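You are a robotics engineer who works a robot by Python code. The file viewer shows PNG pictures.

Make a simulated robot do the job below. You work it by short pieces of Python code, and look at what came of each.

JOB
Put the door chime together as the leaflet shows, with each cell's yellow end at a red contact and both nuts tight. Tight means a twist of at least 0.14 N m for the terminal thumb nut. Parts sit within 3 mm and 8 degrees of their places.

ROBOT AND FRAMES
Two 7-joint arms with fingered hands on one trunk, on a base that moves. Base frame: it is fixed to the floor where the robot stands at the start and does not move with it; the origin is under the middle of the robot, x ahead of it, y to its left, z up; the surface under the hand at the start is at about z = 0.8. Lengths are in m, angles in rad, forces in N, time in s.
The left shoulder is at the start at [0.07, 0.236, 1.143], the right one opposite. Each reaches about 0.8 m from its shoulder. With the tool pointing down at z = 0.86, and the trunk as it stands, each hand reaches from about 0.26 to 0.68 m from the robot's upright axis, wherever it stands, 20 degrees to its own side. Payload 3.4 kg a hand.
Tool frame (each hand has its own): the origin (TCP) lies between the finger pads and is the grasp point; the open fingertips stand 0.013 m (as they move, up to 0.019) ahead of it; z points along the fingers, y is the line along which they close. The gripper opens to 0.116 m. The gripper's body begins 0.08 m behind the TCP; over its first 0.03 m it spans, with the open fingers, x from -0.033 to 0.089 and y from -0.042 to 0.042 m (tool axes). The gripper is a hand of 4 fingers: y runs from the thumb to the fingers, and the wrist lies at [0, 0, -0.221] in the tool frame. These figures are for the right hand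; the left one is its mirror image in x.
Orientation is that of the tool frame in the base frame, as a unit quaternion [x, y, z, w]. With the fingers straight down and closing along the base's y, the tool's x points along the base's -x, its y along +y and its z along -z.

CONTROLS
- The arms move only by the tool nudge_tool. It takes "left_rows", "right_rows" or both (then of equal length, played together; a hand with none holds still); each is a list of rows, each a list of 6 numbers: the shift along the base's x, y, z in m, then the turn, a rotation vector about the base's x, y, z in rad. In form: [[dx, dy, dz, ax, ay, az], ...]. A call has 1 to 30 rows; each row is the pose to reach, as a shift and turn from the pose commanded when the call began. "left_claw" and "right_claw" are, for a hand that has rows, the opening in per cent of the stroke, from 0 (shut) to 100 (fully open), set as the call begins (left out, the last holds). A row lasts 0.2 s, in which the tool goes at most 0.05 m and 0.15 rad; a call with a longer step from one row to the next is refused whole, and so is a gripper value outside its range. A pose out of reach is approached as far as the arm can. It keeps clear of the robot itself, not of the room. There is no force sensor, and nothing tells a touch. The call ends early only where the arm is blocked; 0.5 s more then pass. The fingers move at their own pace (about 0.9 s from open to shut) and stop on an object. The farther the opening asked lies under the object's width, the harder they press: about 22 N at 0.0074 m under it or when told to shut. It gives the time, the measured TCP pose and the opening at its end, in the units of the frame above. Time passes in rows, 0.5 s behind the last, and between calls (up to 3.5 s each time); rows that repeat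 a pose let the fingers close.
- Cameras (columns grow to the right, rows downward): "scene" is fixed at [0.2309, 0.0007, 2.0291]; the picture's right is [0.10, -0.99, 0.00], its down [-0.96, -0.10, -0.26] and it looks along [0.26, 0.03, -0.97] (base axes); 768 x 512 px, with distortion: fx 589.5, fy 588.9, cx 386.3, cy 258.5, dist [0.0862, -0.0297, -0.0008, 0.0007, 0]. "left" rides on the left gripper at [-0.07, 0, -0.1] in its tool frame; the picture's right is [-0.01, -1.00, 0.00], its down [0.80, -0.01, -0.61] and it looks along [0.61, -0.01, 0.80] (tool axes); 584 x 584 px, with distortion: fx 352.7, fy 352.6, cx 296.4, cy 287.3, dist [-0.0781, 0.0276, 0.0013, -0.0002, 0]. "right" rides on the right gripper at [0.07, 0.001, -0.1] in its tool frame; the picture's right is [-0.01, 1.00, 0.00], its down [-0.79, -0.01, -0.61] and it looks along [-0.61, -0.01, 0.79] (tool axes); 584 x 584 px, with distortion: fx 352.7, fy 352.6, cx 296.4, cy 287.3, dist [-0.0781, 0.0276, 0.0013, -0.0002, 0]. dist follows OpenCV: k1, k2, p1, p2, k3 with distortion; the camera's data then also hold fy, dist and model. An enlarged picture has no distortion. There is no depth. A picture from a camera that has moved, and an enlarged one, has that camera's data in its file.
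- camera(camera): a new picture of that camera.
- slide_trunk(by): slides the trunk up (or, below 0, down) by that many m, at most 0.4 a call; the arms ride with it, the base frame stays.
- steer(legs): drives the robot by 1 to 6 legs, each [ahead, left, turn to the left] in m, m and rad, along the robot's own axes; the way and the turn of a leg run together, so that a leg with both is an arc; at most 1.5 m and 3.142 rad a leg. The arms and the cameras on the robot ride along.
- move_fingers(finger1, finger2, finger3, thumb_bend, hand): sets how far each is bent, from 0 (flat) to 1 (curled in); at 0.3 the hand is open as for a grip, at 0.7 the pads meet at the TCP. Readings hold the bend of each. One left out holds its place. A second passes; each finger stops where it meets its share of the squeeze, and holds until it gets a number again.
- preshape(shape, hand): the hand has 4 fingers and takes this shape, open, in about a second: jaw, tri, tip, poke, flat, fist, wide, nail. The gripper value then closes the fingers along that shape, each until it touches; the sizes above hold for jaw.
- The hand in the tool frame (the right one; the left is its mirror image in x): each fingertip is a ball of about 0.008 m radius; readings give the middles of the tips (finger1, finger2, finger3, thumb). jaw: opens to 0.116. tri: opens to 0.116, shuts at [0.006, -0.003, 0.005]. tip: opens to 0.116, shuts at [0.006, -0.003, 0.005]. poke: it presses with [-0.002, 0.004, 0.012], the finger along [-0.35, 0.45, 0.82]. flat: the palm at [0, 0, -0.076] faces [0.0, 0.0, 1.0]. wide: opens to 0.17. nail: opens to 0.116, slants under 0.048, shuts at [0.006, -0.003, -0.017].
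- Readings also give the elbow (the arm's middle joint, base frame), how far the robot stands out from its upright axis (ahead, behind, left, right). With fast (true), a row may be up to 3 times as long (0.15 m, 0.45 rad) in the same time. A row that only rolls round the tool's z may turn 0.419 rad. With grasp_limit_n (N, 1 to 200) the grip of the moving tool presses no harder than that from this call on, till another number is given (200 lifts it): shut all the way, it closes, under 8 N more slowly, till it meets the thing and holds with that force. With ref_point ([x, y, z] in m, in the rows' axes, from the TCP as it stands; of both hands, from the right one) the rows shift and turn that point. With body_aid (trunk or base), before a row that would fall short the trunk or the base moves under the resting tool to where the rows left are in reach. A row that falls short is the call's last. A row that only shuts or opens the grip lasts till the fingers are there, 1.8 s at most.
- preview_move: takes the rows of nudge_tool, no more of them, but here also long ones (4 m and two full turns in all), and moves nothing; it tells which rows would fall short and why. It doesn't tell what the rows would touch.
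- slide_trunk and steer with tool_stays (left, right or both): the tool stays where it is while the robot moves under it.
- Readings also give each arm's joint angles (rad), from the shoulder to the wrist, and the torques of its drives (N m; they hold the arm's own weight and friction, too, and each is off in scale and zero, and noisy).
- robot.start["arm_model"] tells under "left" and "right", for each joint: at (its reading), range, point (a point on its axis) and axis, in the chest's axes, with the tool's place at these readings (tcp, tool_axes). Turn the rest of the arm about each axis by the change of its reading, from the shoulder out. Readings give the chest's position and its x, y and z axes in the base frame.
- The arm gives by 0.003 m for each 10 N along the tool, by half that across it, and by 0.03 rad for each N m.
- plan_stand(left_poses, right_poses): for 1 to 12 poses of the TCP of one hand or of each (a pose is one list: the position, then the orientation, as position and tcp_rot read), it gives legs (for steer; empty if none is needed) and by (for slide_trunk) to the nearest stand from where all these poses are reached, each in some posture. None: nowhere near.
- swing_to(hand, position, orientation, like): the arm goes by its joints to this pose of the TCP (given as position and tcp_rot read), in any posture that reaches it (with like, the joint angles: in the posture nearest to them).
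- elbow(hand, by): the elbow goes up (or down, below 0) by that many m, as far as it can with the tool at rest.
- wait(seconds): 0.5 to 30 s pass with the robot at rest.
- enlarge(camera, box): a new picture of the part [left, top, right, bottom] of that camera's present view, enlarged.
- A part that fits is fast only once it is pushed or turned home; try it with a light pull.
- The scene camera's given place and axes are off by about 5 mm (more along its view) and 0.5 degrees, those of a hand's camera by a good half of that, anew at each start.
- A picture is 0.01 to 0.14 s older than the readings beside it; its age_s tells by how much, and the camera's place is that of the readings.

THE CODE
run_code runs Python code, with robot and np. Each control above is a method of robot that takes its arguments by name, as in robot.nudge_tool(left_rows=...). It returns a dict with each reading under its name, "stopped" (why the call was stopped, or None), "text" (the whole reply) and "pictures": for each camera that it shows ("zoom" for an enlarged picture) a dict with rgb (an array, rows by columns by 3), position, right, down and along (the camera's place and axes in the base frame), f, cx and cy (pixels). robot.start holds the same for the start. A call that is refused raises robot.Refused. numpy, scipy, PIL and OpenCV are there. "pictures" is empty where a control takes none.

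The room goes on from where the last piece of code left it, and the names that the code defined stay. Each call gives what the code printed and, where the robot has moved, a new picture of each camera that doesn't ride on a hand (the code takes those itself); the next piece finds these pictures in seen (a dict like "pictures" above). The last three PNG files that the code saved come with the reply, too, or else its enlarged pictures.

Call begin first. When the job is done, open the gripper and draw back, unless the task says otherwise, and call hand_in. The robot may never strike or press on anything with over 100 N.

Request:
begin()

```text
The code runs in /workdir/runs/start0.
time_s: 0.0
left_position: [0.3535, 0.3878, 1.118]
left_tcp_rot: [0.0, 1.0, 0.0, -0.001]
left_width: 0.116
left_shape: jaw
left_bend: [0.3, 0.3, 0.3, 0.3]
left_fingertips: [[-0.019, 0.0655, 0.0053], [0.0188, 0.0664, 0.0037], [0.0187, -0.0662, 0.0048], [-0.0192, -0.0662, 0.0051]]
left_joint angles: [0.176, 1.936, 0.26, 1.936, 2.08, -1.827, 2.018]
left_joint torques: [4.03, 7.87, 6.65, -1.71, 0.05, -0.03, 0.01]
left_elbow: [0.0793, 0.4883, 1.2514]
right_position: [0.4116, 0.0209, 1.1347]
right_tcp_rot: [0.0, 1.0, -0.001, 0.0]
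right_width: 0.1157
right_shape: jaw
right_bend: [0.3, 0.3, 0.3, 0.3]
right_fingertips: [[0.0188, 0.0664, 0.0054], [-0.0194, 0.066, 0.005], [-0.0188, -0.0656, 0.0049], [0.0194, -0.0659, 0.0048]]
right_joint angles: [1.827, 0.126, -1.185, 1.424, 1.782, -2.011, -0.176]
right_joint torques: [10.48, 1.08, 4.0, -0.39, 0.07, 0.02, -0.02]
right_elbow: [0.333, -0.2436, 1.2217]
trunk travel left (down, up): [-0.65, 0.29]
robot x, y, heading: [0.0036, 0.0013, -0.002]
stands out: [0.452, 0.263, 0.563, 0.311]
chest position: [0.0026, 0.0011, 1.1428]
chest axes: [[1.0, 0.0, -0.0022], [0.0, 1.0, -0.0015], [0.0022, 0.0015, 1.0]]
at 0 s; pictures: scene
```

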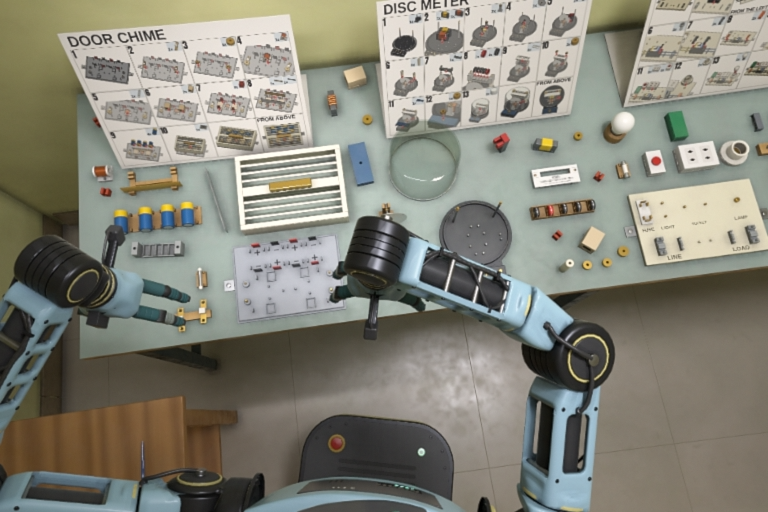

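```python
from PIL import Image
import json
def save(p,name):
    Image.fromarray(p['rgb']).save(name)
r=robot.enlarge(camera='scene',box=[50,5,320,185])
print(r['text'])
p=r['pictures']['zoom']
print({k:(v if k!='rgb' else v.shape) for k,v in p.items()})
print(robot.start.keys())
print(robot.start['arm_model'])
```

```text
2.88 times; it has an f, cx and cy of its own
{'position': array([2.3090e-01, 7.0000e-04, 2.0291e+00]), 'right': array([ 0.1011, -0.9949,  0.    ]), 'down': array([-0.961 , -0.0976, -0.2587]), 'along': array([ 0.2574,  0.0261, -0.966 ]), 'f': 1695.9, 'cx': 950.3, 'cy': 718.2, 'age_s': 0.048, 'rgb': (512, 768, 3)}
dict_keys(['stopped', 'text', 'time_s', 'left_position', 'left_tcp_rot', 'left_width', 'left_shape', 'left_bend', 'left_fingertips', 'left_joint angles', 'left_joint torques', 'left_elbow', 'right_position', 'right_tcp_rot', 'right_width', 'right_shape', 'right_bend', 'right_fingertips', 'right_joint angles', 'right_joint torques', 'right_elbow', 'trunk travel left (down, up)', 'robot x, y, heading', 'stands out', 'chest position', 'chest axes', 'pictures', 'arm_model'])
{'left': {'at': [0.17645, 1.93592, 0.25953, 1.93574, 2.07973, -1.82736, 2.01795], 'range': [[-1.15192, 2.96706], [-0.40143, 2.56563], [-2.56563, 2.56563], [0.03491, 2.51327], [-2.86234, 2.86234], [-2.00713, 2.00713], [-3.00197, 3.00197]], 'point': [[0.0674, 0.1675, 0.0005], [0.0674, 0.2344, 0.0006], [0.0622, 0.311, 0.0295], [0.0761, 0.4871, 0.1087], [0.1683, 0.4704, 0.1471], [0.3482, 0.3839, 0.1997], [0.3483, 0.3841, 0.1447]], 'axis': [[0.0, -1.0, -0.0015], [0.9841, -0.0003, 0.1777], [0.0635, -0.9336, -0.3527], [0.413, 0.3463, -0.8423], [-0.8713, 0.4193, -0.2549], [-0.4326, -0.9016, -0.0044], [-0.003, -0.0034, 1.0]], 'slides': [False, False, False, False, False, False, False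], 'tcp': [0.3488, 0.3846, -0.0217], 'tool_axes': [[-1.0, 0.0003, -0.003], [0.0003, 1.0, 0.0034], [0.003, 0.0034, -1.0]]}, 'right': {'at': [1.82649, 0.12619, -1.1849, 1.42349, 1.78146, -2.01062, -0.17645], 'range': [[-1.15192, 2.96706], [-0.40143, 2.56563], [-2.56563, 2.56563], [0.03491, 2.51327], [-2.86234, 2.86234], [-2.00713, 2.00713], [-3.00197, 3.00197]], 'point': [[0.0674, -0.1709, 0.0], [0.0674, -0.2378, -0.0001], [0.1461, -0.2482, 0.0206], [0.3303, -0.246, 0.0804], [0.3727, -0.167, 0.1275], [0.4051, 0.0167, 0.2158], [0.4053, 0.0168, 0.1608]], 'axis': [[0.0, -1.0, -0.0015], [0.2551, 0.0014, -0.9669], [0.9592, -0.1262, 0.2529], [-0.2822, -0.3748, 0.8831], [0.1573, 0.89, 0.4279], [0.9845, -0.1755, 0.0032], [0.0036, 0.0018, -1.0]], 'slides': [False, False, False, False, False, False, False], 'tcp': [0.4059, 0.0171, -0.0056], 'tool_axes': [[-1.0, -0.0001, -0.0036], [-0.0001, 1.0, 0.0018], [0.0036, 0.0018, -1.0]]}}
at 0 s; pictures: 002_zoom.png
```

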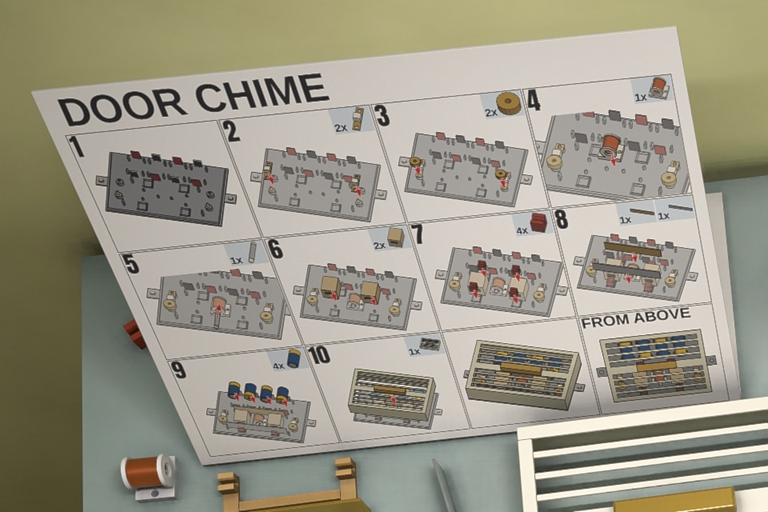

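```python
def zoom(box,name,cam='scene'):
    r=robot.enlarge(camera=cam,box=box)
    p=r['pictures']['zoom']; save(p,name); return p
zoom([65,30,193,115],'a.png');zoom([175,20,303,105],'b.png');zoom([90,90,218,175],'c.png')
```

```text
at 0 s; pictures: a.png, b.png, c.png
```

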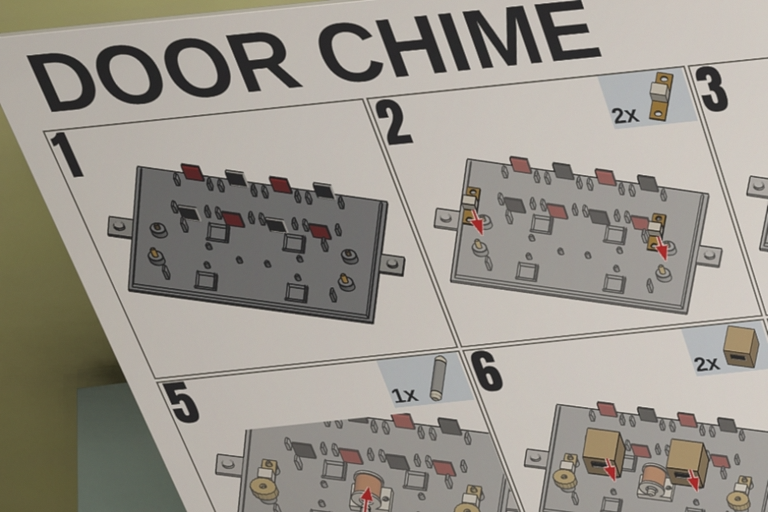

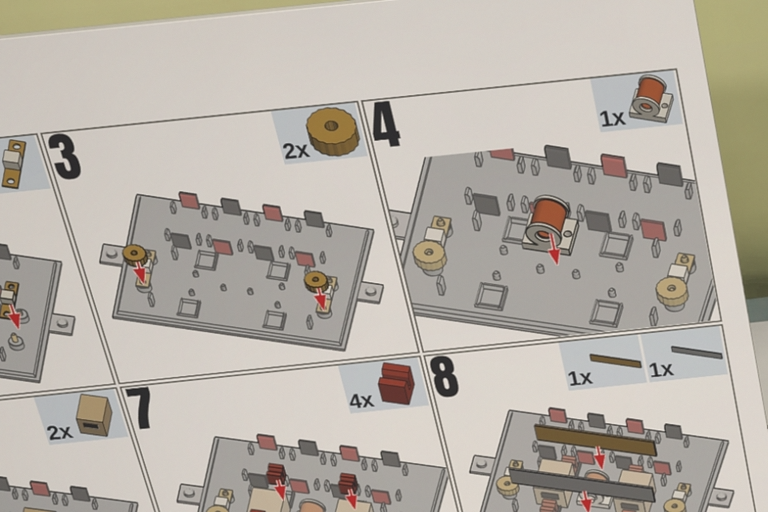

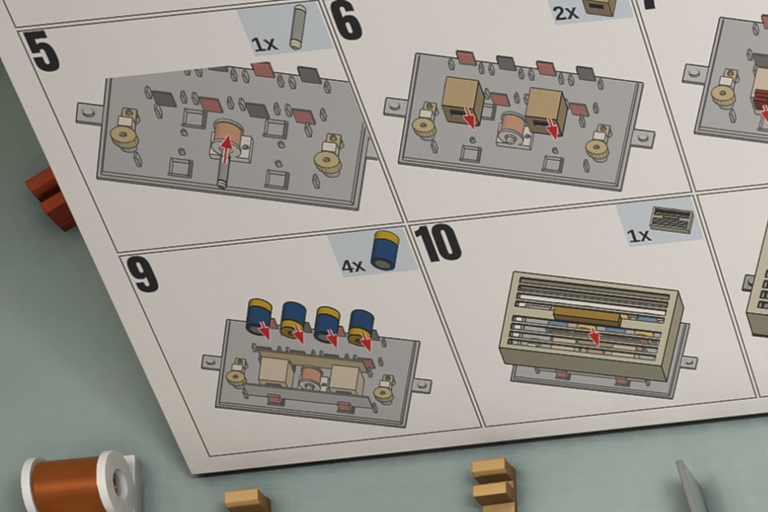

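```python
zoom([190,80,318,165],'a.png');zoom([75,150,255,270],'b.png');zoom([165,225,345,345],'c.png')
```

```text
at 0 s; pictures: a.png, b.png, c.png
```

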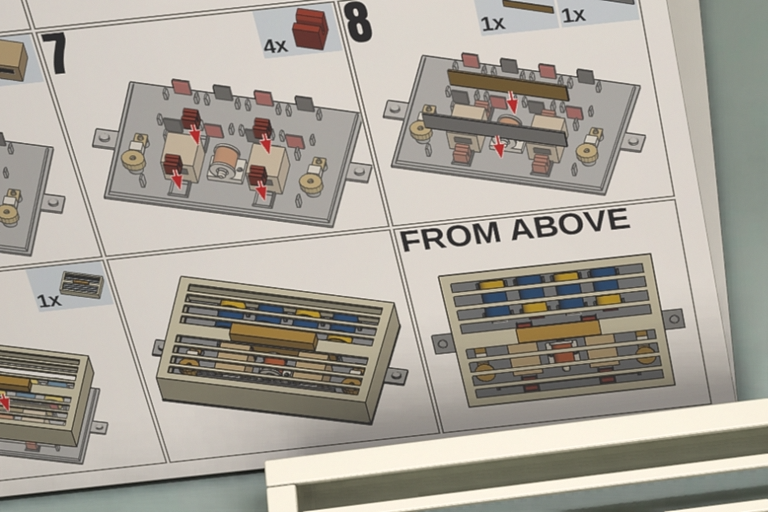

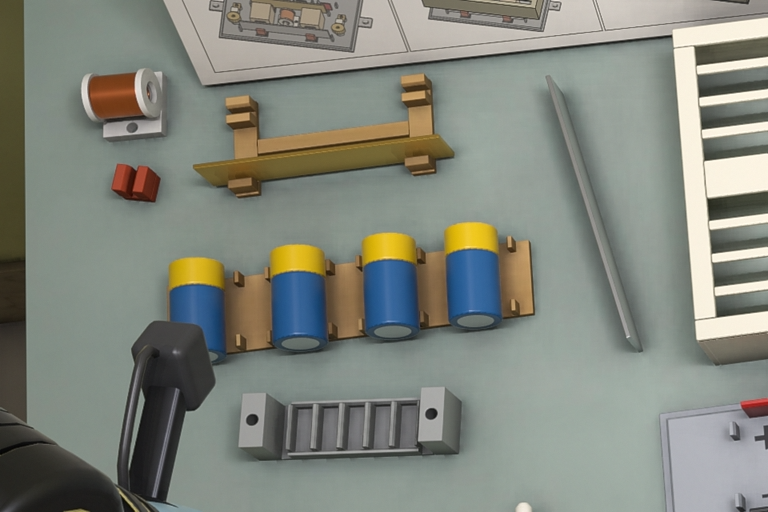

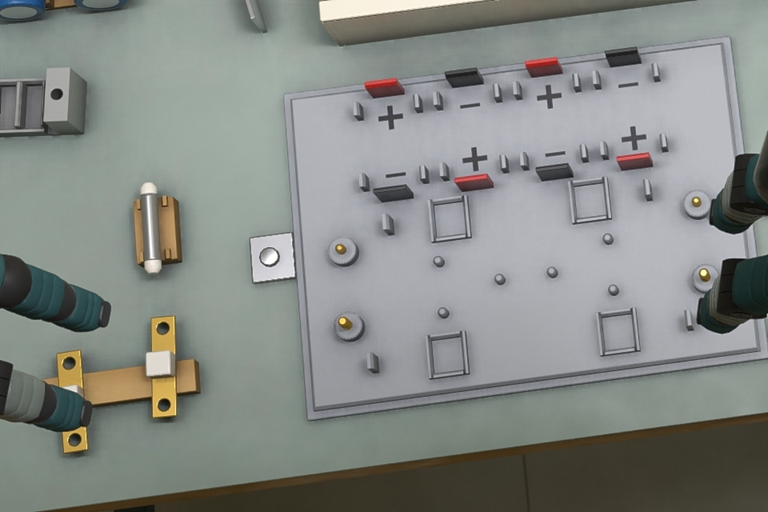

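```python
zoom([290,50,470,170],'a.png');zoom([470,100,650,220],'b.png');zoom([500,190,650,290],'c.png')
```

```text
at 0 s; pictures: a.png, b.png, c.png
```

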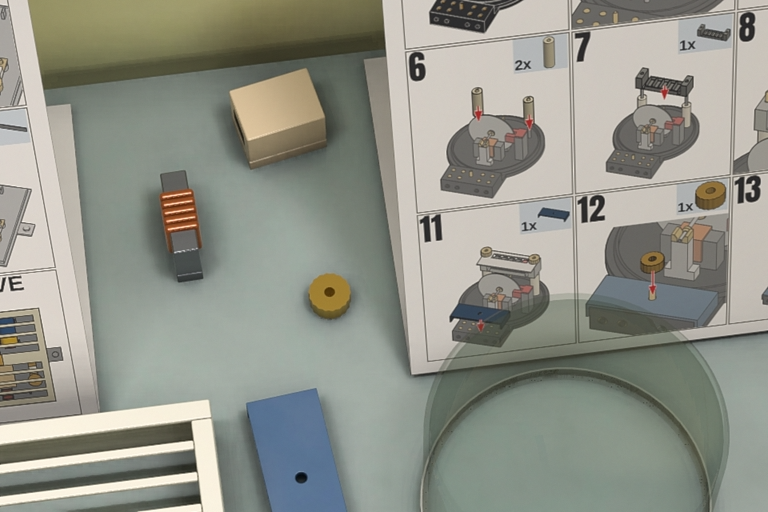

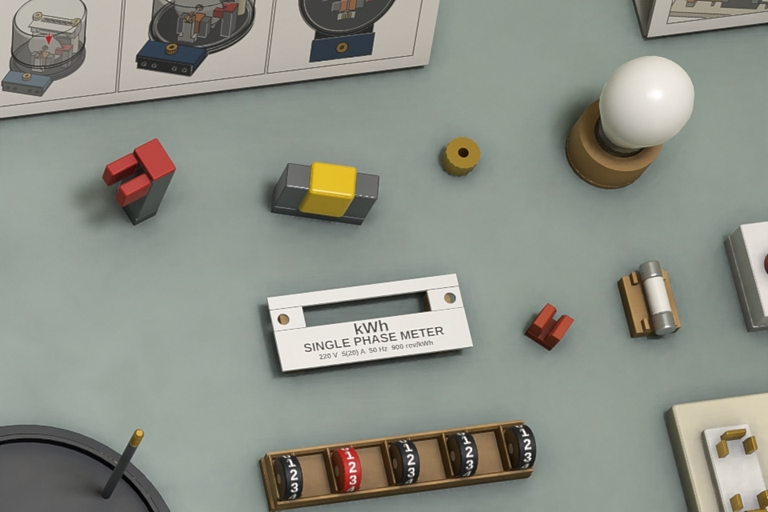

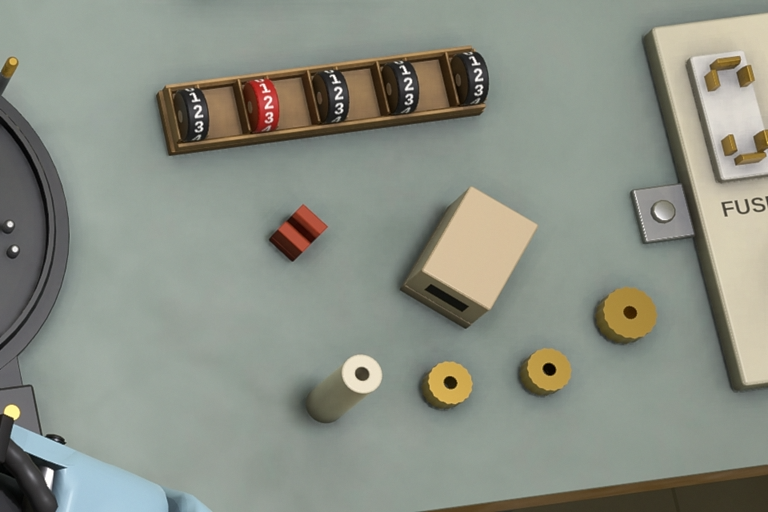

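```python
zoom([365,0,600,150],'a.png');zoom([588,0,768,120],'b.png');zoom([588,100,768,270],'c.png')
```

```text
at 0 s; pictures: a.png, b.png, c.png
```

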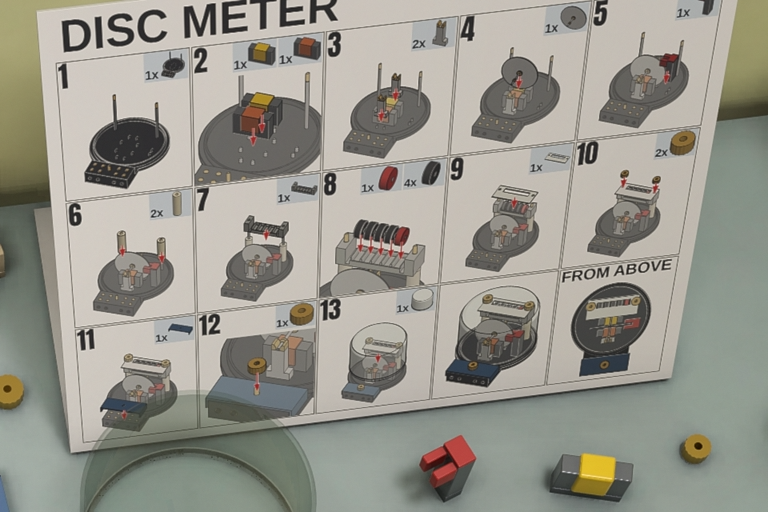

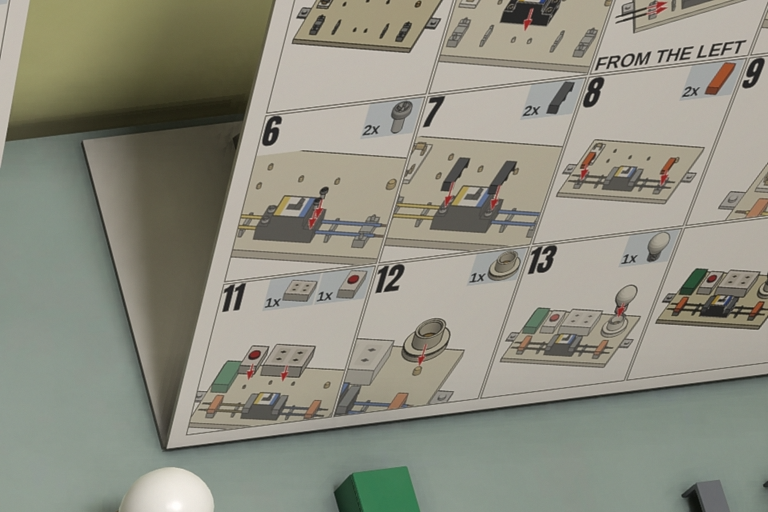

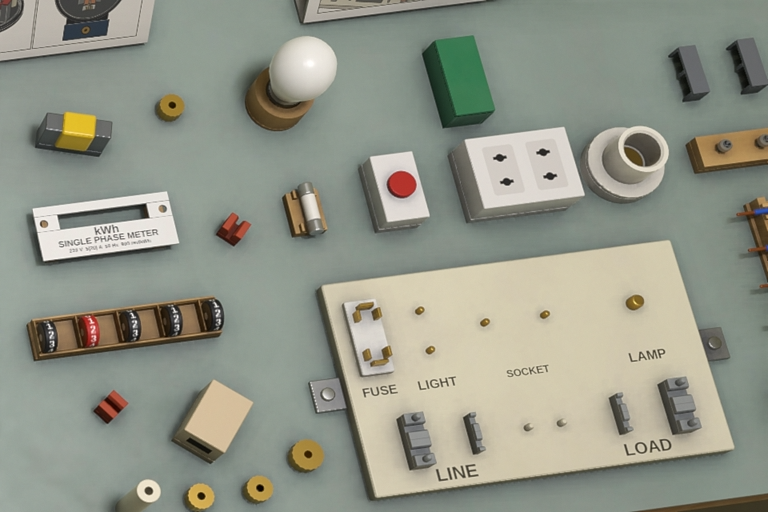

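```python
import time, cv2
from scipy.spatial.transform import Rotation as Rot
np.set_printoptions(precision=4,suppress=True,linewidth=160)
def KD(p):
    f=p['f']; fy=p.get('fy',f)
    K=np.array([[f,0,p['cx']],[0,fy,p['cy']],[0,0,1.]])
    d=np.array(p.get('dist',[0,0,0,0,0]),float)
    return K,d
def ray(p,u,v):
    K,d=KD(p)
    x,y=cv2.undistortPointsIter(np.array([[[u,v]]],float),K,d,None,None,(3,50,1e-9))[0,0]
    w=x*np.array(p['right'])+y*np.array(p['down'])+np.array(p['along'])
    return np.array(p['position']),w/np.linalg.norm(w)
def unproj(p,u,v,z):
    o,w=ray(p,u,v); return o+w*(z-o[2])/w[2]
def proj(p,P):
    K,d=KD(p); P=np.atleast_2d(P).astype(float)
    R=np.array([p['right'],p['down'],p['along']])
    Q=(P-np.array(p['position']))@R.T
    return cv2.projectPoints(Q,np.zeros(3),np.zeros(3),K,d)[0][:,0]
def cam(c,name=None):
    p=robot.camera(camera=c)['pictures'][c]
    if name: save(p,name)
    return p
S0=cam('scene')
print({k:v for k,v in S0.items() if k!='rgb'})
pts=dict(tFL=(80,358),tFR=(767,271),tBL=(79,95),tBR=(767,12),plateFL=(238,323),plateFR=(345,309),plateBL=(232,247),plateBR=(336,234),coil=(102,173),red1=(106,192),red2=(98,121),red3=(599,176),red4=(557,235),box1=(355,77),box2=(592,239),nutA=(367,119),nutB=(623,251),nutc=(577,136),nutd=(587,265),nute=(607,262),plunger=(200,278),link1=(182,319),link2=(203,311),steel=(216,200),brass=(151,187),cover=(291,187),cell1=(121,222),cell4=(186,214))
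for k,(u,v) in pts.items(): print(k,unproj(S0,u,v,0.8))
L=cam('left','a.png');Rr=cam('right','b.png')
print({k:v for k,v in L.items() if k!='rgb'})
```

```text
{'position': array([0.2309, 0.0007, 2.0291]), 'right': array([ 0.1011, -0.9949,  0.    ]), 'down': array([-0.961 , -0.0976, -0.2587]), 'along': array([ 0.2574,  0.0261, -0.966 ]), 'f': 589.5, 'cx': 386.3, 'cy': 258.5, 'fy': 588.9, 'dist': array([ 0.0862, -0.0297, -0.0008,  0.0007,  0.    ]), 'model': 'radial', 'age_s': 0.048}
tFL [0.2878 0.6297 0.8   ]
tFR [ 0.6113 -0.7577  0.8   ]
tBL [0.8701 0.7671 0.8   ]
tBR [ 1.2385 -0.7867  0.8   ]
plateFL [0.3884 0.3275 0.8   ]
plateFR [0.4398 0.1094 0.8   ]
plateBL [0.5502 0.3678 0.8   ]
plateBR [0.6024 0.1487 0.8   ]
coil [0.689  0.6768 0.8   ]
red1 [0.646  0.6587 0.8   ]
red2 [0.8115 0.712  0.8   ]
red3 [ 0.7941 -0.4152  0.8   ]
red4 [ 0.6481 -0.3284  0.8   ]
box1 [0.9871 0.1509 0.8   ]
box2 [ 0.6464 -0.4026  0.8   ]
nutA [0.8835 0.1114 0.8   ]
nutB [ 0.6259 -0.4675  0.8   ]
nutc [ 0.8866 -0.365   0.8   ]
nutd [ 0.5872 -0.393   0.8   ]
nute [ 0.5981 -0.4344  0.8   ]
plunger [0.4756 0.4231 0.8   ]
link1 [0.3855 0.4437 0.8   ]
link2 [0.4063 0.4039 0.8   ]
steel [0.6531 0.4203 0.8   ]
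brass [0.6681 0.5656 0.8   ]
cover [0.7008 0.2614 0.8   ]
cell1 [0.5815 0.6126 0.8   ]
cell4 [0.6142 0.4789 0.8   ]
{'position': array([0.4223, 0.3892, 1.2183]), 'right': array([ 0.0075, -1.    , -0.0004]), 'down': array([-0.7936, -0.0061,  0.6085]), 'along': array([-0.6085, -0.0043, -0.7936]), 'f': 352.7, 'cx': 296.4, 'cy': 287.3, 'fy': 352.6, 'dist': array([-0.0781,  0.0276,  0.0013, -0.0002,  0.    ]), 'model': 'radial', 'age_s': 0.018}
at 0 s; pictures: a.png, b.png
```

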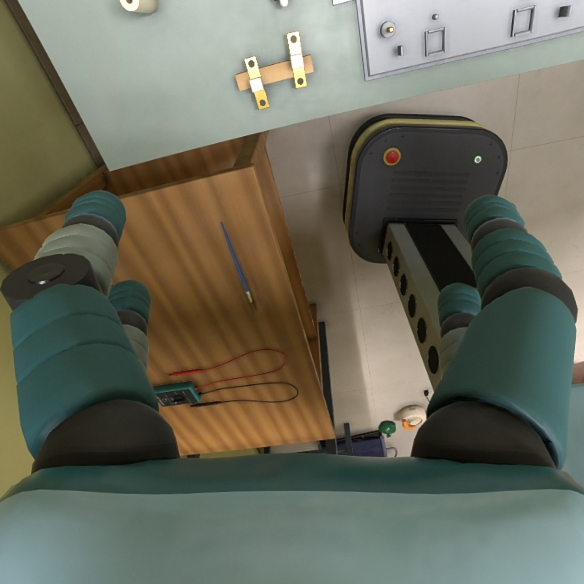

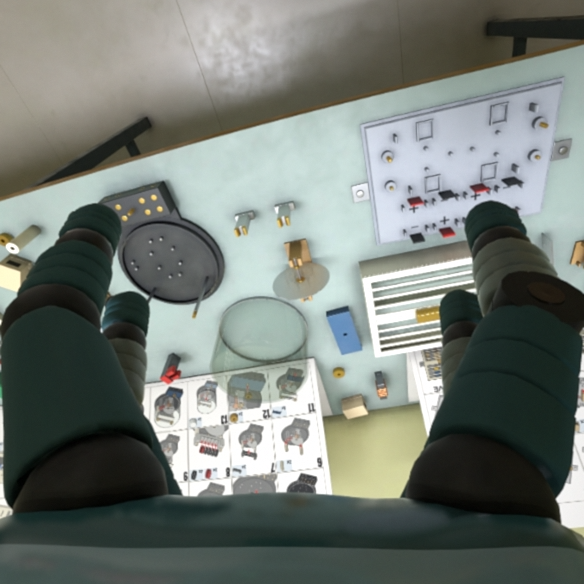

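```python
ST=dict(robot.start)
def upd(r):
    global ST
    ST.update({k:v for k,v in r.items() if k not in('pictures','text')})
    if r.get('stopped'): print('STOPPED:',r['stopped'])
    return r
def pose(h): return np.array(ST[h+'_position']),Rot.from_quat(ST[h+'_tcp_rot'])
def claw(h,pct,n=1,**kw):
    return upd(robot.nudge_tool(**{h+'_rows':[[0]*6]*n,h+'_claw':pct},**kw))
for sh in ['tri','tip','nail']:
    r=upd(robot.preshape(shape=sh,hand='left'))
    print(sh,ST['left_width'],ST['left_bend'],ST['left_fingertips'])
    for pct in [60,40,25,15,8,0]:
        r=claw('left',pct,2)
        print(pct,ST['left_width'],ST['left_bend'],ST['left_fingertips'])
        if pct==15: cam('left',sh+'.png')
print(r['text'])
```

```text
tri 0.116 [0.3, 0.3, 0.3, 0.3] [[-0.019, 0.0655, 0.0053], [0.0188, 0.0664, 0.0037], [0.0187, -0.0662, 0.0048], [-0.0192, -0.0662, 0.0051]]
60 0.069 [0.46, 0.46, 0.46, 0.46] [[-0.0196, 0.0421, 0.005], [0.0194, 0.0421, 0.0048], [0.0189, -0.0431, 0.0049], [-0.0184, -0.0433, 0.0058]]
40 0.0454 [0.55, 0.55, 0.55, 0.54] [[-0.0189, 0.0301, 0.0048], [0.0184, 0.0302, 0.0041], [0.0187, -0.0294, 0.0046], [-0.0182, -0.0304, 0.0051]]
25 0.0289 [0.6, 0.6, 0.61, 0.6] [[-0.0195, 0.0218, 0.0044], [0.0184, 0.0223, 0.0044], [0.0185, -0.0224, 0.004], [-0.0197, -0.024, 0.005]]
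15 0.017 [0.65, 0.65, 0.65, 0.64] [[-0.0189, 0.0168, 0.0034], [0.0185, 0.0154, 0.0037], [0.0196, -0.0145, 0.0035], [-0.0192, -0.0169, 0.0055]]
8 0.0092 [0.67, 0.67, 0.67, 0.67] [[-0.0182, 0.0121, 0.0047], [0.0187, 0.0133, 0.0039], [0.0185, -0.012, 0.0031], [-0.0187, -0.0129, 0.0048]]
0 0.0 [0.71, 0.71, 0.72, 0.7] [[-0.019, 0.0054, 0.0043], [0.0191, 0.0046, 0.0046], [0.0187, -0.0049, 0.0049], [-0.0192, -0.0041, 0.0043]]
tip 0.1142 [0.33, 0.35, 0.33, 0.31] [[-0.0185, 0.0603, 0.0063], [0.0191, 0.0577, 0.0078], [0.0198, -0.0624, 0.0058], [-0.019, -0.0611, 0.0061]]
60 0.0693 [0.46, 0.46, 0.46, 0.46] [[-0.0186, 0.0423, 0.0052], [0.0194, 0.0421, 0.0046], [0.0191, -0.0419, 0.0044], [-0.0193, -0.0419, 0.0049]]
40 0.0455 [0.54, 0.54, 0.54, 0.54] [[-0.0191, 0.0309, 0.0037], [0.0191, 0.0308, 0.0048], [0.0196, -0.0314, 0.004], [-0.0188, -0.0309, 0.0043]]
25 0.0276 [0.61, 0.61, 0.61, 0.61] [[-0.0189, 0.0229, 0.0038], [0.0196, 0.022, 0.0044], [0.0195, -0.0217, 0.004], [-0.0191, -0.023, 0.0051]]
15 0.0168 [0.65, 0.65, 0.65, 0.64] [[-0.0191, 0.0147, 0.0037], [0.0187, 0.0152, 0.0038], [0.0193, -0.0158, 0.0039], [-0.019, -0.0165, 0.0036]]
8 0.0082 [0.68, 0.68, 0.68, 0.67] [[-0.0185, 0.011, 0.0039], [0.0185, 0.0116, 0.0038], [0.0187, -0.0112, 0.0043], [-0.0188, -0.0118, 0.0045]]
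0 0.0 [0.71, 0.71, 0.71, 0.72] [[-0.0187, 0.0053, 0.004], [0.0183, 0.0042, 0.0034], [0.0192, -0.0049, 0.0041], [-0.0189, -0.005, 0.0039]]
nail 0.1141 [0.36, 0.35, 0.36, 0.31] [[-0.0183, 0.0561, 0.0081], [0.0196, 0.0581, 0.007], [0.0186, -0.0567, 0.0078], [-0.0189, -0.0637, 0.0048]]
60 0.0699 [0.46, 0.46, 0.46, 0.48] [[-0.0187, 0.0421, 0.0034], [0.0189, 0.0432, 0.0031], [0.0193, -0.043, 0.003], [-0.0181, -0.043, 0.0033]]
40 0.0466 [0.59, 0.59, 0.59, 0.48] [[-0.0184, 0.0282, -0.0135], [0.0192, 0.0283, -0.0132], [0.019, -0.0279, -0.0138], [-0.0198, -0.0278, -0.0134]]
25 0.0289 [0.64, 0.64, 0.64, 0.48] [[-0.0194, 0.0228, -0.0183], [0.0181, 0.0233, -0.0177], [0.0183, -0.0218, -0.0169], [-0.0187, -0.0219, -0.0176]]
15 0.0177 [0.7, 0.7, 0.7, 0.48] [[-0.0182, 0.0165, -0.0176], [0.0193, 0.016, -0.0181], [0.0193, -0.0159, -0.0168], [-0.019, -0.0167, -0.0165]]
8 0.0091 [0.73, 0.73, 0.72, 0.48] [[-0.0181, 0.0127, -0.0176], [0.0192, 0.0121, -0.0177], [0.0188, -0.013, -0.0164], [-0.0191, -0.0128, -0.0178]]
0 0.0001 [0.77, 0.77, 0.77, 0.55] [[-0.0193, 0.0056, -0.0188], [0.0187, 0.0046, -0.0193], [0.019, -0.0055, -0.018], [-0.0187, -0.0053, -0.0187]]
time_s: 26.6
left_position: [0.3521, 0.3871, 1.1203]
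left_tcp_rot: [0.0, 1.0, 0.0, -0.001]
left_width: 0.0001
left_shape: nail
left_bend: [0.77, 0.77, 0.77, 0.55]
left_fingertips: [[-0.0193, 0.0056, -0.0188], [0.0187, 0.0046, -0.0193], [0.019, -0.0055, -0.018], [-0.0187, -0.0053, -0.0187]]
left_joint angles: [0.18, 1.936, 0.26, 1.939, 2.084, -1.829, 2.021]
left_joint torques: [4.19, 7.65, 6.56, -1.77, 0.02, -0.01, 0.03]
left_elbow: [0.079, 0.489, 1.2499]
right_position: [0.4114, 0.0209, 1.1348]
right_tcp_rot: [0.0, 1.0, -0.001, 0.0]
right_width: 0.1157
right_shape: jaw
right_bend: [0.3, 0.3, 0.3, 0.3]
right_fingertips: [[0.0188, 0.0664, 0.0054], [-0.0194, 0.066, 0.005], [-0.0188, -0.0656, 0.0049], [0.0194, -0.0659, 0.0048]]
right_joint angles: [1.827, 0.126, -1.185, 1.422, 1.782, -2.012, -0.176]
right_joint torques: [11.0, 1.28, 4.32, -0.64, 0.05, -0.02, 0.02]
right_elbow: [0.333, -0.2436, 1.2217]
left joints allow a turn about the tool's z of: [5.061, -1.222]
trunk travel left (down, up): [-0.65, 0.29]
robot x, y, heading: [0.0036, 0.0013, -0.002]
stands out: [0.452, 0.263, 0.563, 0.311]
chest position: [0.0026, 0.0011, 1.1428]
chest axes: [[1.0, 0.0, -0.0022], [0.0, 1.0, -0.0015], [0.0022, 0.0015, 1.0]]
at 27 s; pictures: scene, tri.png, tip.png, nail.png
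```

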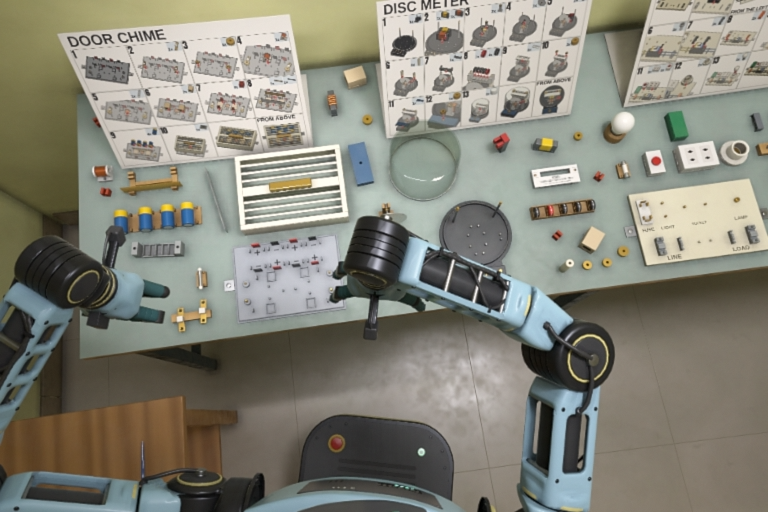

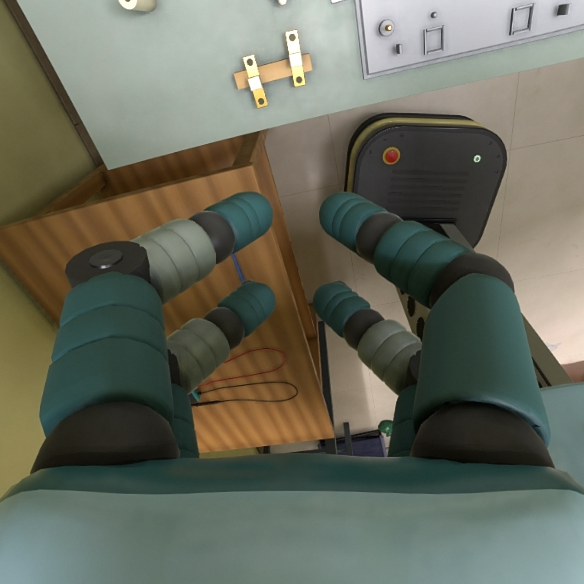

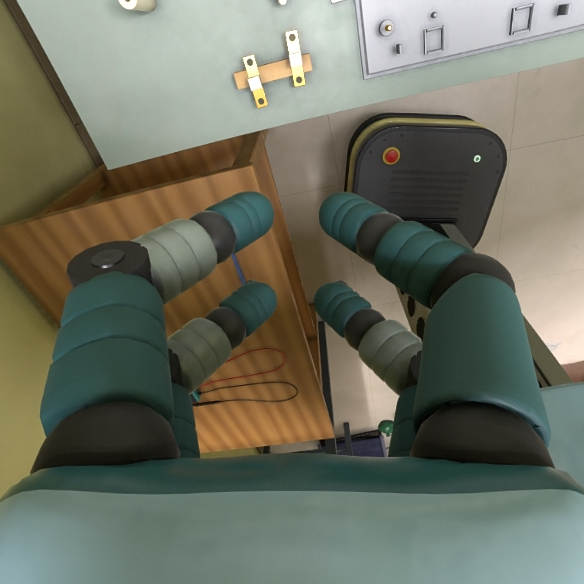

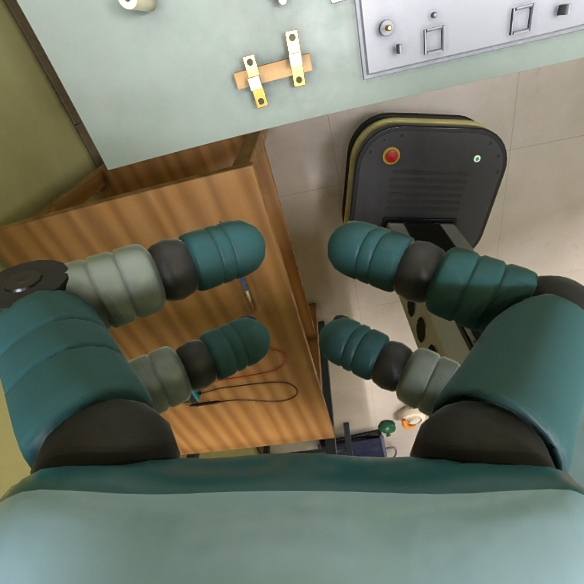

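```python
S1=cam('scene'); L1=cam('left')
def tri(obs):
    A=np.zeros((3,3));b=np.zeros(3);rs=[]
    for p,u,v in obs:
        o,w=ray(p,u,v);M=np.eye(3)-np.outer(w,w);A+=M;b+=M@o;rs.append((o,M))
    X=np.linalg.solve(A,b)
    return X,[round(float(np.linalg.norm(M@(X-o))),4) for o,M in rs]
print('table corner',tri([(S1,80,358),(L1,108,170)]))
print('desk corner',tri([(S1,183,396),(L1,253,167)]))
print('estop',tri([(S1,337,443),(L1,391,156)]))
print('led',tri([(S1,421,452),(L1,477,158)]))
for uv in [(301,470),(454,470),(378,415)]: print('base',unproj(S1,*uv,0.25))
for uv in [(215,362),(135,350),(560,305),(237,415)]: print('feet',unproj(S1,*uv,0.02))
for uv in [(253,167),(335,438),(305,312),(266,135)]: print('desk',unproj(L1,*uv,0.7),unproj(L1,*uv,0.5))
zoom([0,330,270,512],'a.png')
zoom([180,155,270,245],'b.png')
print(robot.plan_stand(left_poses=[[0.81,0.71,0.83,0,1,0,0]]))
```

```text
table corner (array([0.2864, 0.613 , 0.8172]), [0.007, 0.007])
desk corner (array([0.234 , 0.4566, 0.6568]), [0.0025, 0.0025])
estop (array([0.146 , 0.1328, 0.2827]), [0.0023, 0.0023])
led (array([ 0.1453, -0.1044,  0.2745]), [0.0026, 0.0026])
base [0.0653 0.2259 0.25  ]
base [ 0.1088 -0.2036  0.25  ]
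base [0.2342 0.0253 0.25  ]
feet [0.3516 0.5884 0.02  ]
feet [0.3662 0.8579 0.02  ]
feet [ 0.6619 -0.5541  0.02  ]
feet [0.1903 0.4863 0.02  ]
desk [0.25   0.4493 0.7   ] [0.183 0.473 0.5  ]
desk [-0.5062  0.2698  0.7   ] [-0.8656  0.2242  0.5   ]
desk [-0.0345  0.3658  0.7   ] [-0.2115  0.3572  0.5   ]
desk [0.2958 0.4283 0.7   ] [0.2465 0.4439 0.5   ]
{'stopped': None, 'text': 'legs: [[0.375, 0.225, 0.0]]\nby: 0.0', 'legs': [[0.375, 0.225, 0.0]], 'by': 0.0, 'pictures': {}}
at 27 s; pictures: scene, a.png, b.png
```

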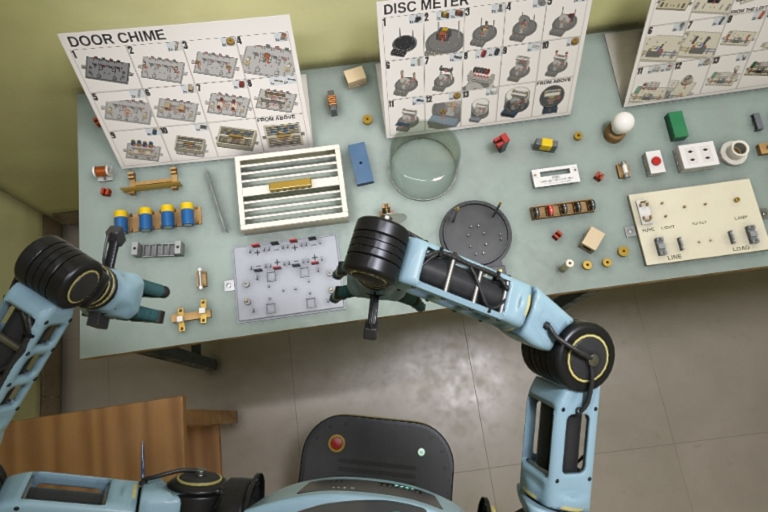

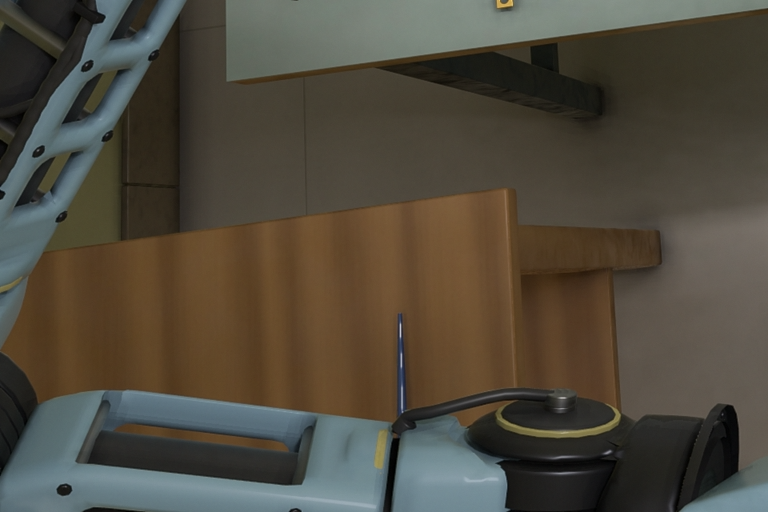

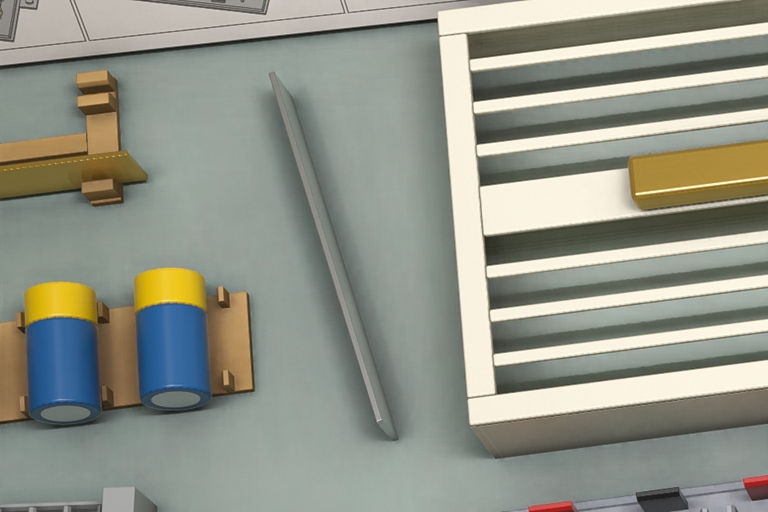

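```python
upd(robot.preshape(shape='jaw',hand='left'))
def mf(h='left',**kw):
    r=upd(robot.move_fingers(hand=h,**kw)); return r
def show(h='left'): print(ST[h+'_shape'],ST[h+'_width'],ST[h+'_bend'],ST[h+'_fingertips'])
mf(finger2=0,finger3=0);show()
for b in [0.4,0.5,0.6,0.65,0.7]:
    mf(finger1=b,thumb_bend=b);show()
    if b==0.6: cam('left','a.png')
mf(finger1=0.6,thumb_bend=0.6)
mf(finger2=1);show()
r=mf(finger3=1);show()
cam('left','b.png')
print(r['text'])
mf(finger2=0.15,finger3=0.15);show()
```

```text
fingers 0.1172 [0.3, 0.0, 0.02, 0.26] [[-0.019, 0.0662, 0.0054], [0.0187, 0.0924, -0.0106], [0.0186, -0.0915, -0.0092], [-0.0189, -0.0661, 0.005]]
fingers 0.0954 [0.35, 0.0, 0.0, 0.4] [[-0.019, 0.0591, 0.0034], [0.0193, 0.0933, -0.0119], [0.0196, -0.0919, -0.0109], [-0.0195, -0.0521, 0.0044]]
fingers 0.0595 [0.5, 0.0, 0.0, 0.5] [[-0.0192, 0.0371, 0.0052], [0.0193, 0.0933, -0.0119], [0.0196, -0.0919, -0.0109], [-0.0186, -0.037, 0.0049]]
fingers 0.0308 [0.6, 0.0, 0.0, 0.6] [[-0.0188, 0.0225, 0.0045], [0.0193, 0.0933, -0.0119], [0.0196, -0.0919, -0.0109], [-0.0198, -0.0227, 0.0048]]
fingers 0.0157 [0.65, 0.0, 0.0, 0.65] [[-0.0194, 0.0151, 0.0048], [0.0193, 0.0933, -0.0119], [0.0196, -0.0919, -0.0109], [-0.0185, -0.016, 0.0051]]
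fingers 0.0009 [0.7, 0.0, 0.0, 0.7] [[-0.0189, 0.0078, 0.0046], [0.0193, 0.0933, -0.0119], [0.0196, -0.0919, -0.0109], [-0.019, -0.0083, 0.0051]]
fingers 0.03 [0.6, 0.4, 0.0, 0.6] [[-0.0191, 0.0219, 0.0047], [0.0191, 0.0501, 0.0123], [0.0196, -0.0919, -0.0109], [-0.0186, -0.023, 0.0055]]
fingers 0.03 [0.6, 0.7, 0.44, 0.6] [[-0.0191, 0.0219, 0.0047], [0.0185, 0.0051, 0.0089], [0.0196, -0.0439, 0.0107], [-0.0186, -0.023, 0.0055]]
time_s: 37.3
left_position: [0.3521, 0.3871, 1.1203]
left_tcp_rot: [0.0, 1.0, 0.0, -0.001]
left_width: 0.03
left_shape: fingers
left_bend: [0.6, 0.7, 0.44, 0.6]
left_fingertips: [[-0.0191, 0.0219, 0.0047], [0.0185, 0.0051, 0.0089], [0.0196, -0.0439, 0.0107], [-0.0186, -0.023, 0.0055]]
left_joint angles: [0.18, 1.936, 0.26, 1.939, 2.084, -1.829, 2.021]
left_joint torques: [3.78, 8.12, 6.67, -1.96, 0.04, 0.02, 0.01]
left_elbow: [0.079, 0.489, 1.2499]
right_position: [0.4114, 0.0209, 1.1348]
right_tcp_rot: [0.0, 1.0, -0.001, 0.0]
right_width: 0.1157
right_shape: jaw
right_bend: [0.3, 0.3, 0.3, 0.3]
right_fingertips: [[0.0188, 0.0664, 0.0054], [-0.0194, 0.066, 0.005], [-0.0188, -0.0656, 0.0049], [0.0194, -0.0659, 0.0048]]
right_joint angles: [1.827, 0.126, -1.185, 1.422, 1.782, -2.012, -0.176]
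right_joint torques: [10.58, 1.22, 4.26, -0.53, 0.08, -0.1, 0.04]
right_elbow: [0.333, -0.2436, 1.2217]
trunk travel left (down, up): [-0.65, 0.29]
robot x, y, heading: [0.0036, 0.0013, -0.002]
stands out: [0.452, 0.263, 0.563, 0.311]
chest position: [0.0026, 0.0011, 1.1428]
chest axes: [[1.0, 0.0, -0.0022], [0.0, 1.0, -0.0015], [0.0022, 0.0015, 1.0]]
fingers 0.03 [0.6, 0.4, 0.16, 0.6] [[-0.0191, 0.0219, 0.0047], [0.0187, 0.0512, 0.0107], [0.0186, -0.0789, -0.0023], [-0.0186, -0.023, 0.0055]]
at 39 s; pictures: scene, a.png, b.png
```

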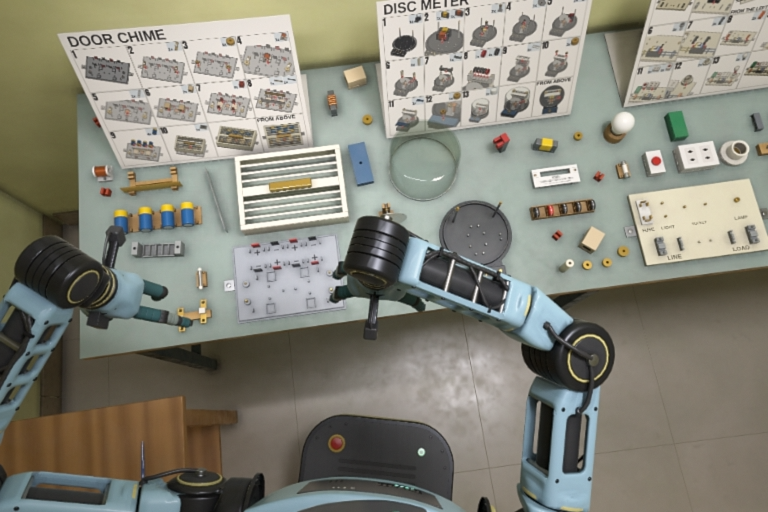

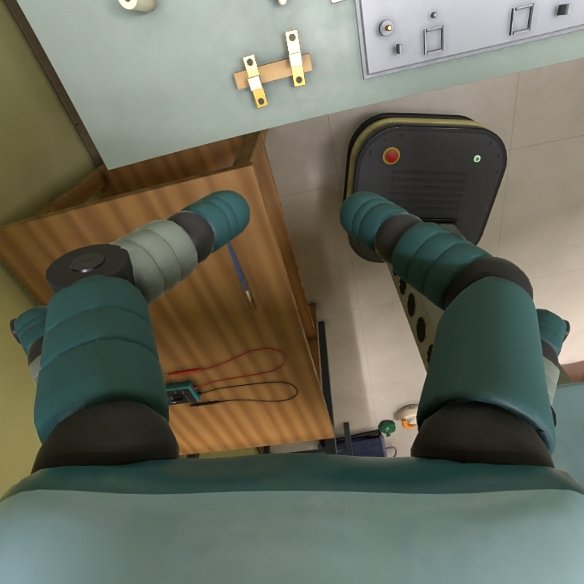

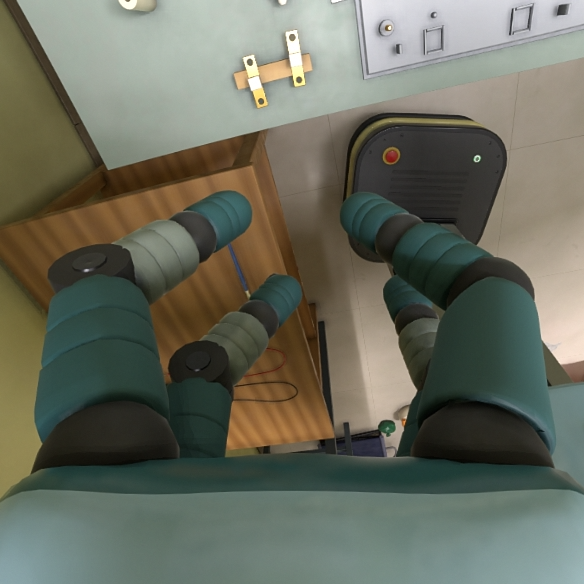

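```python
def wait(s=1): return upd(robot.wait(seconds=s))
mf(finger3=0);wait(1);show()
mf(finger2=1);wait(2);show()
cam('left','a.png')
for b in [0.5,0.6,0.7,0.8,0.9,1]:
    mf(finger3=b);wait(1);show()
cam('left','b.png')
```

```text
fingers 0.03 [0.6, 0.15, 0.0, 0.6] [[-0.0191, 0.0219, 0.0047], [0.0187, 0.0801, -0.0027], [0.0188, -0.0936, -0.0117], [-0.0186, -0.023, 0.0055]]
fingers 0.03 [0.6, 0.82, 0.0, 0.6] [[-0.0191, 0.0219, 0.0047], [0.019, -0.0126, -0.0062], [0.0188, -0.0936, -0.0117], [-0.0186, -0.023, 0.0055]]
fingers 0.03 [0.6, 0.98, 0.37, 0.6] [[-0.0191, 0.0219, 0.0047], [0.0194, -0.0221, -0.0386], [0.0193, -0.0558, 0.0067], [-0.0186, -0.023, 0.0055]]
fingers 0.03 [0.6, 1.0, 0.6, 0.6] [[-0.0191, 0.0219, 0.0047], [0.0193, -0.022, -0.0428], [0.0199, -0.0224, 0.005], [-0.0186, -0.023, 0.0055]]
fingers 0.03 [0.6, 1.0, 0.68, 0.6] [[-0.0191, 0.0219, 0.0047], [0.0192, -0.0207, -0.0414], [0.019, -0.0106, 0.0053], [-0.0186, -0.023, 0.0055]]
fingers 0.03 [0.6, 1.0, 0.77, 0.6] [[-0.0191, 0.0219, 0.0047], [0.0187, -0.0195, -0.0415], [0.0192, 0.0029, -0.0054], [-0.0186, -0.023, 0.0055]]
fingers 0.03 [0.6, 1.0, 0.85, 0.6] [[-0.0191, 0.0219, 0.0047], [0.0187, -0.0197, -0.0448], [0.0189, 0.0108, -0.0178], [-0.0186, -0.023, 0.0055]]
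fingers 0.03 [0.6, 1.0, 0.86, 0.6] [[-0.0191, 0.0219, 0.0047], [0.0193, -0.0192, -0.0447], [0.0194, 0.0116, -0.0212], [-0.0186, -0.023, 0.0055]]
at 58 s; pictures: scene, a.png, b.png
```

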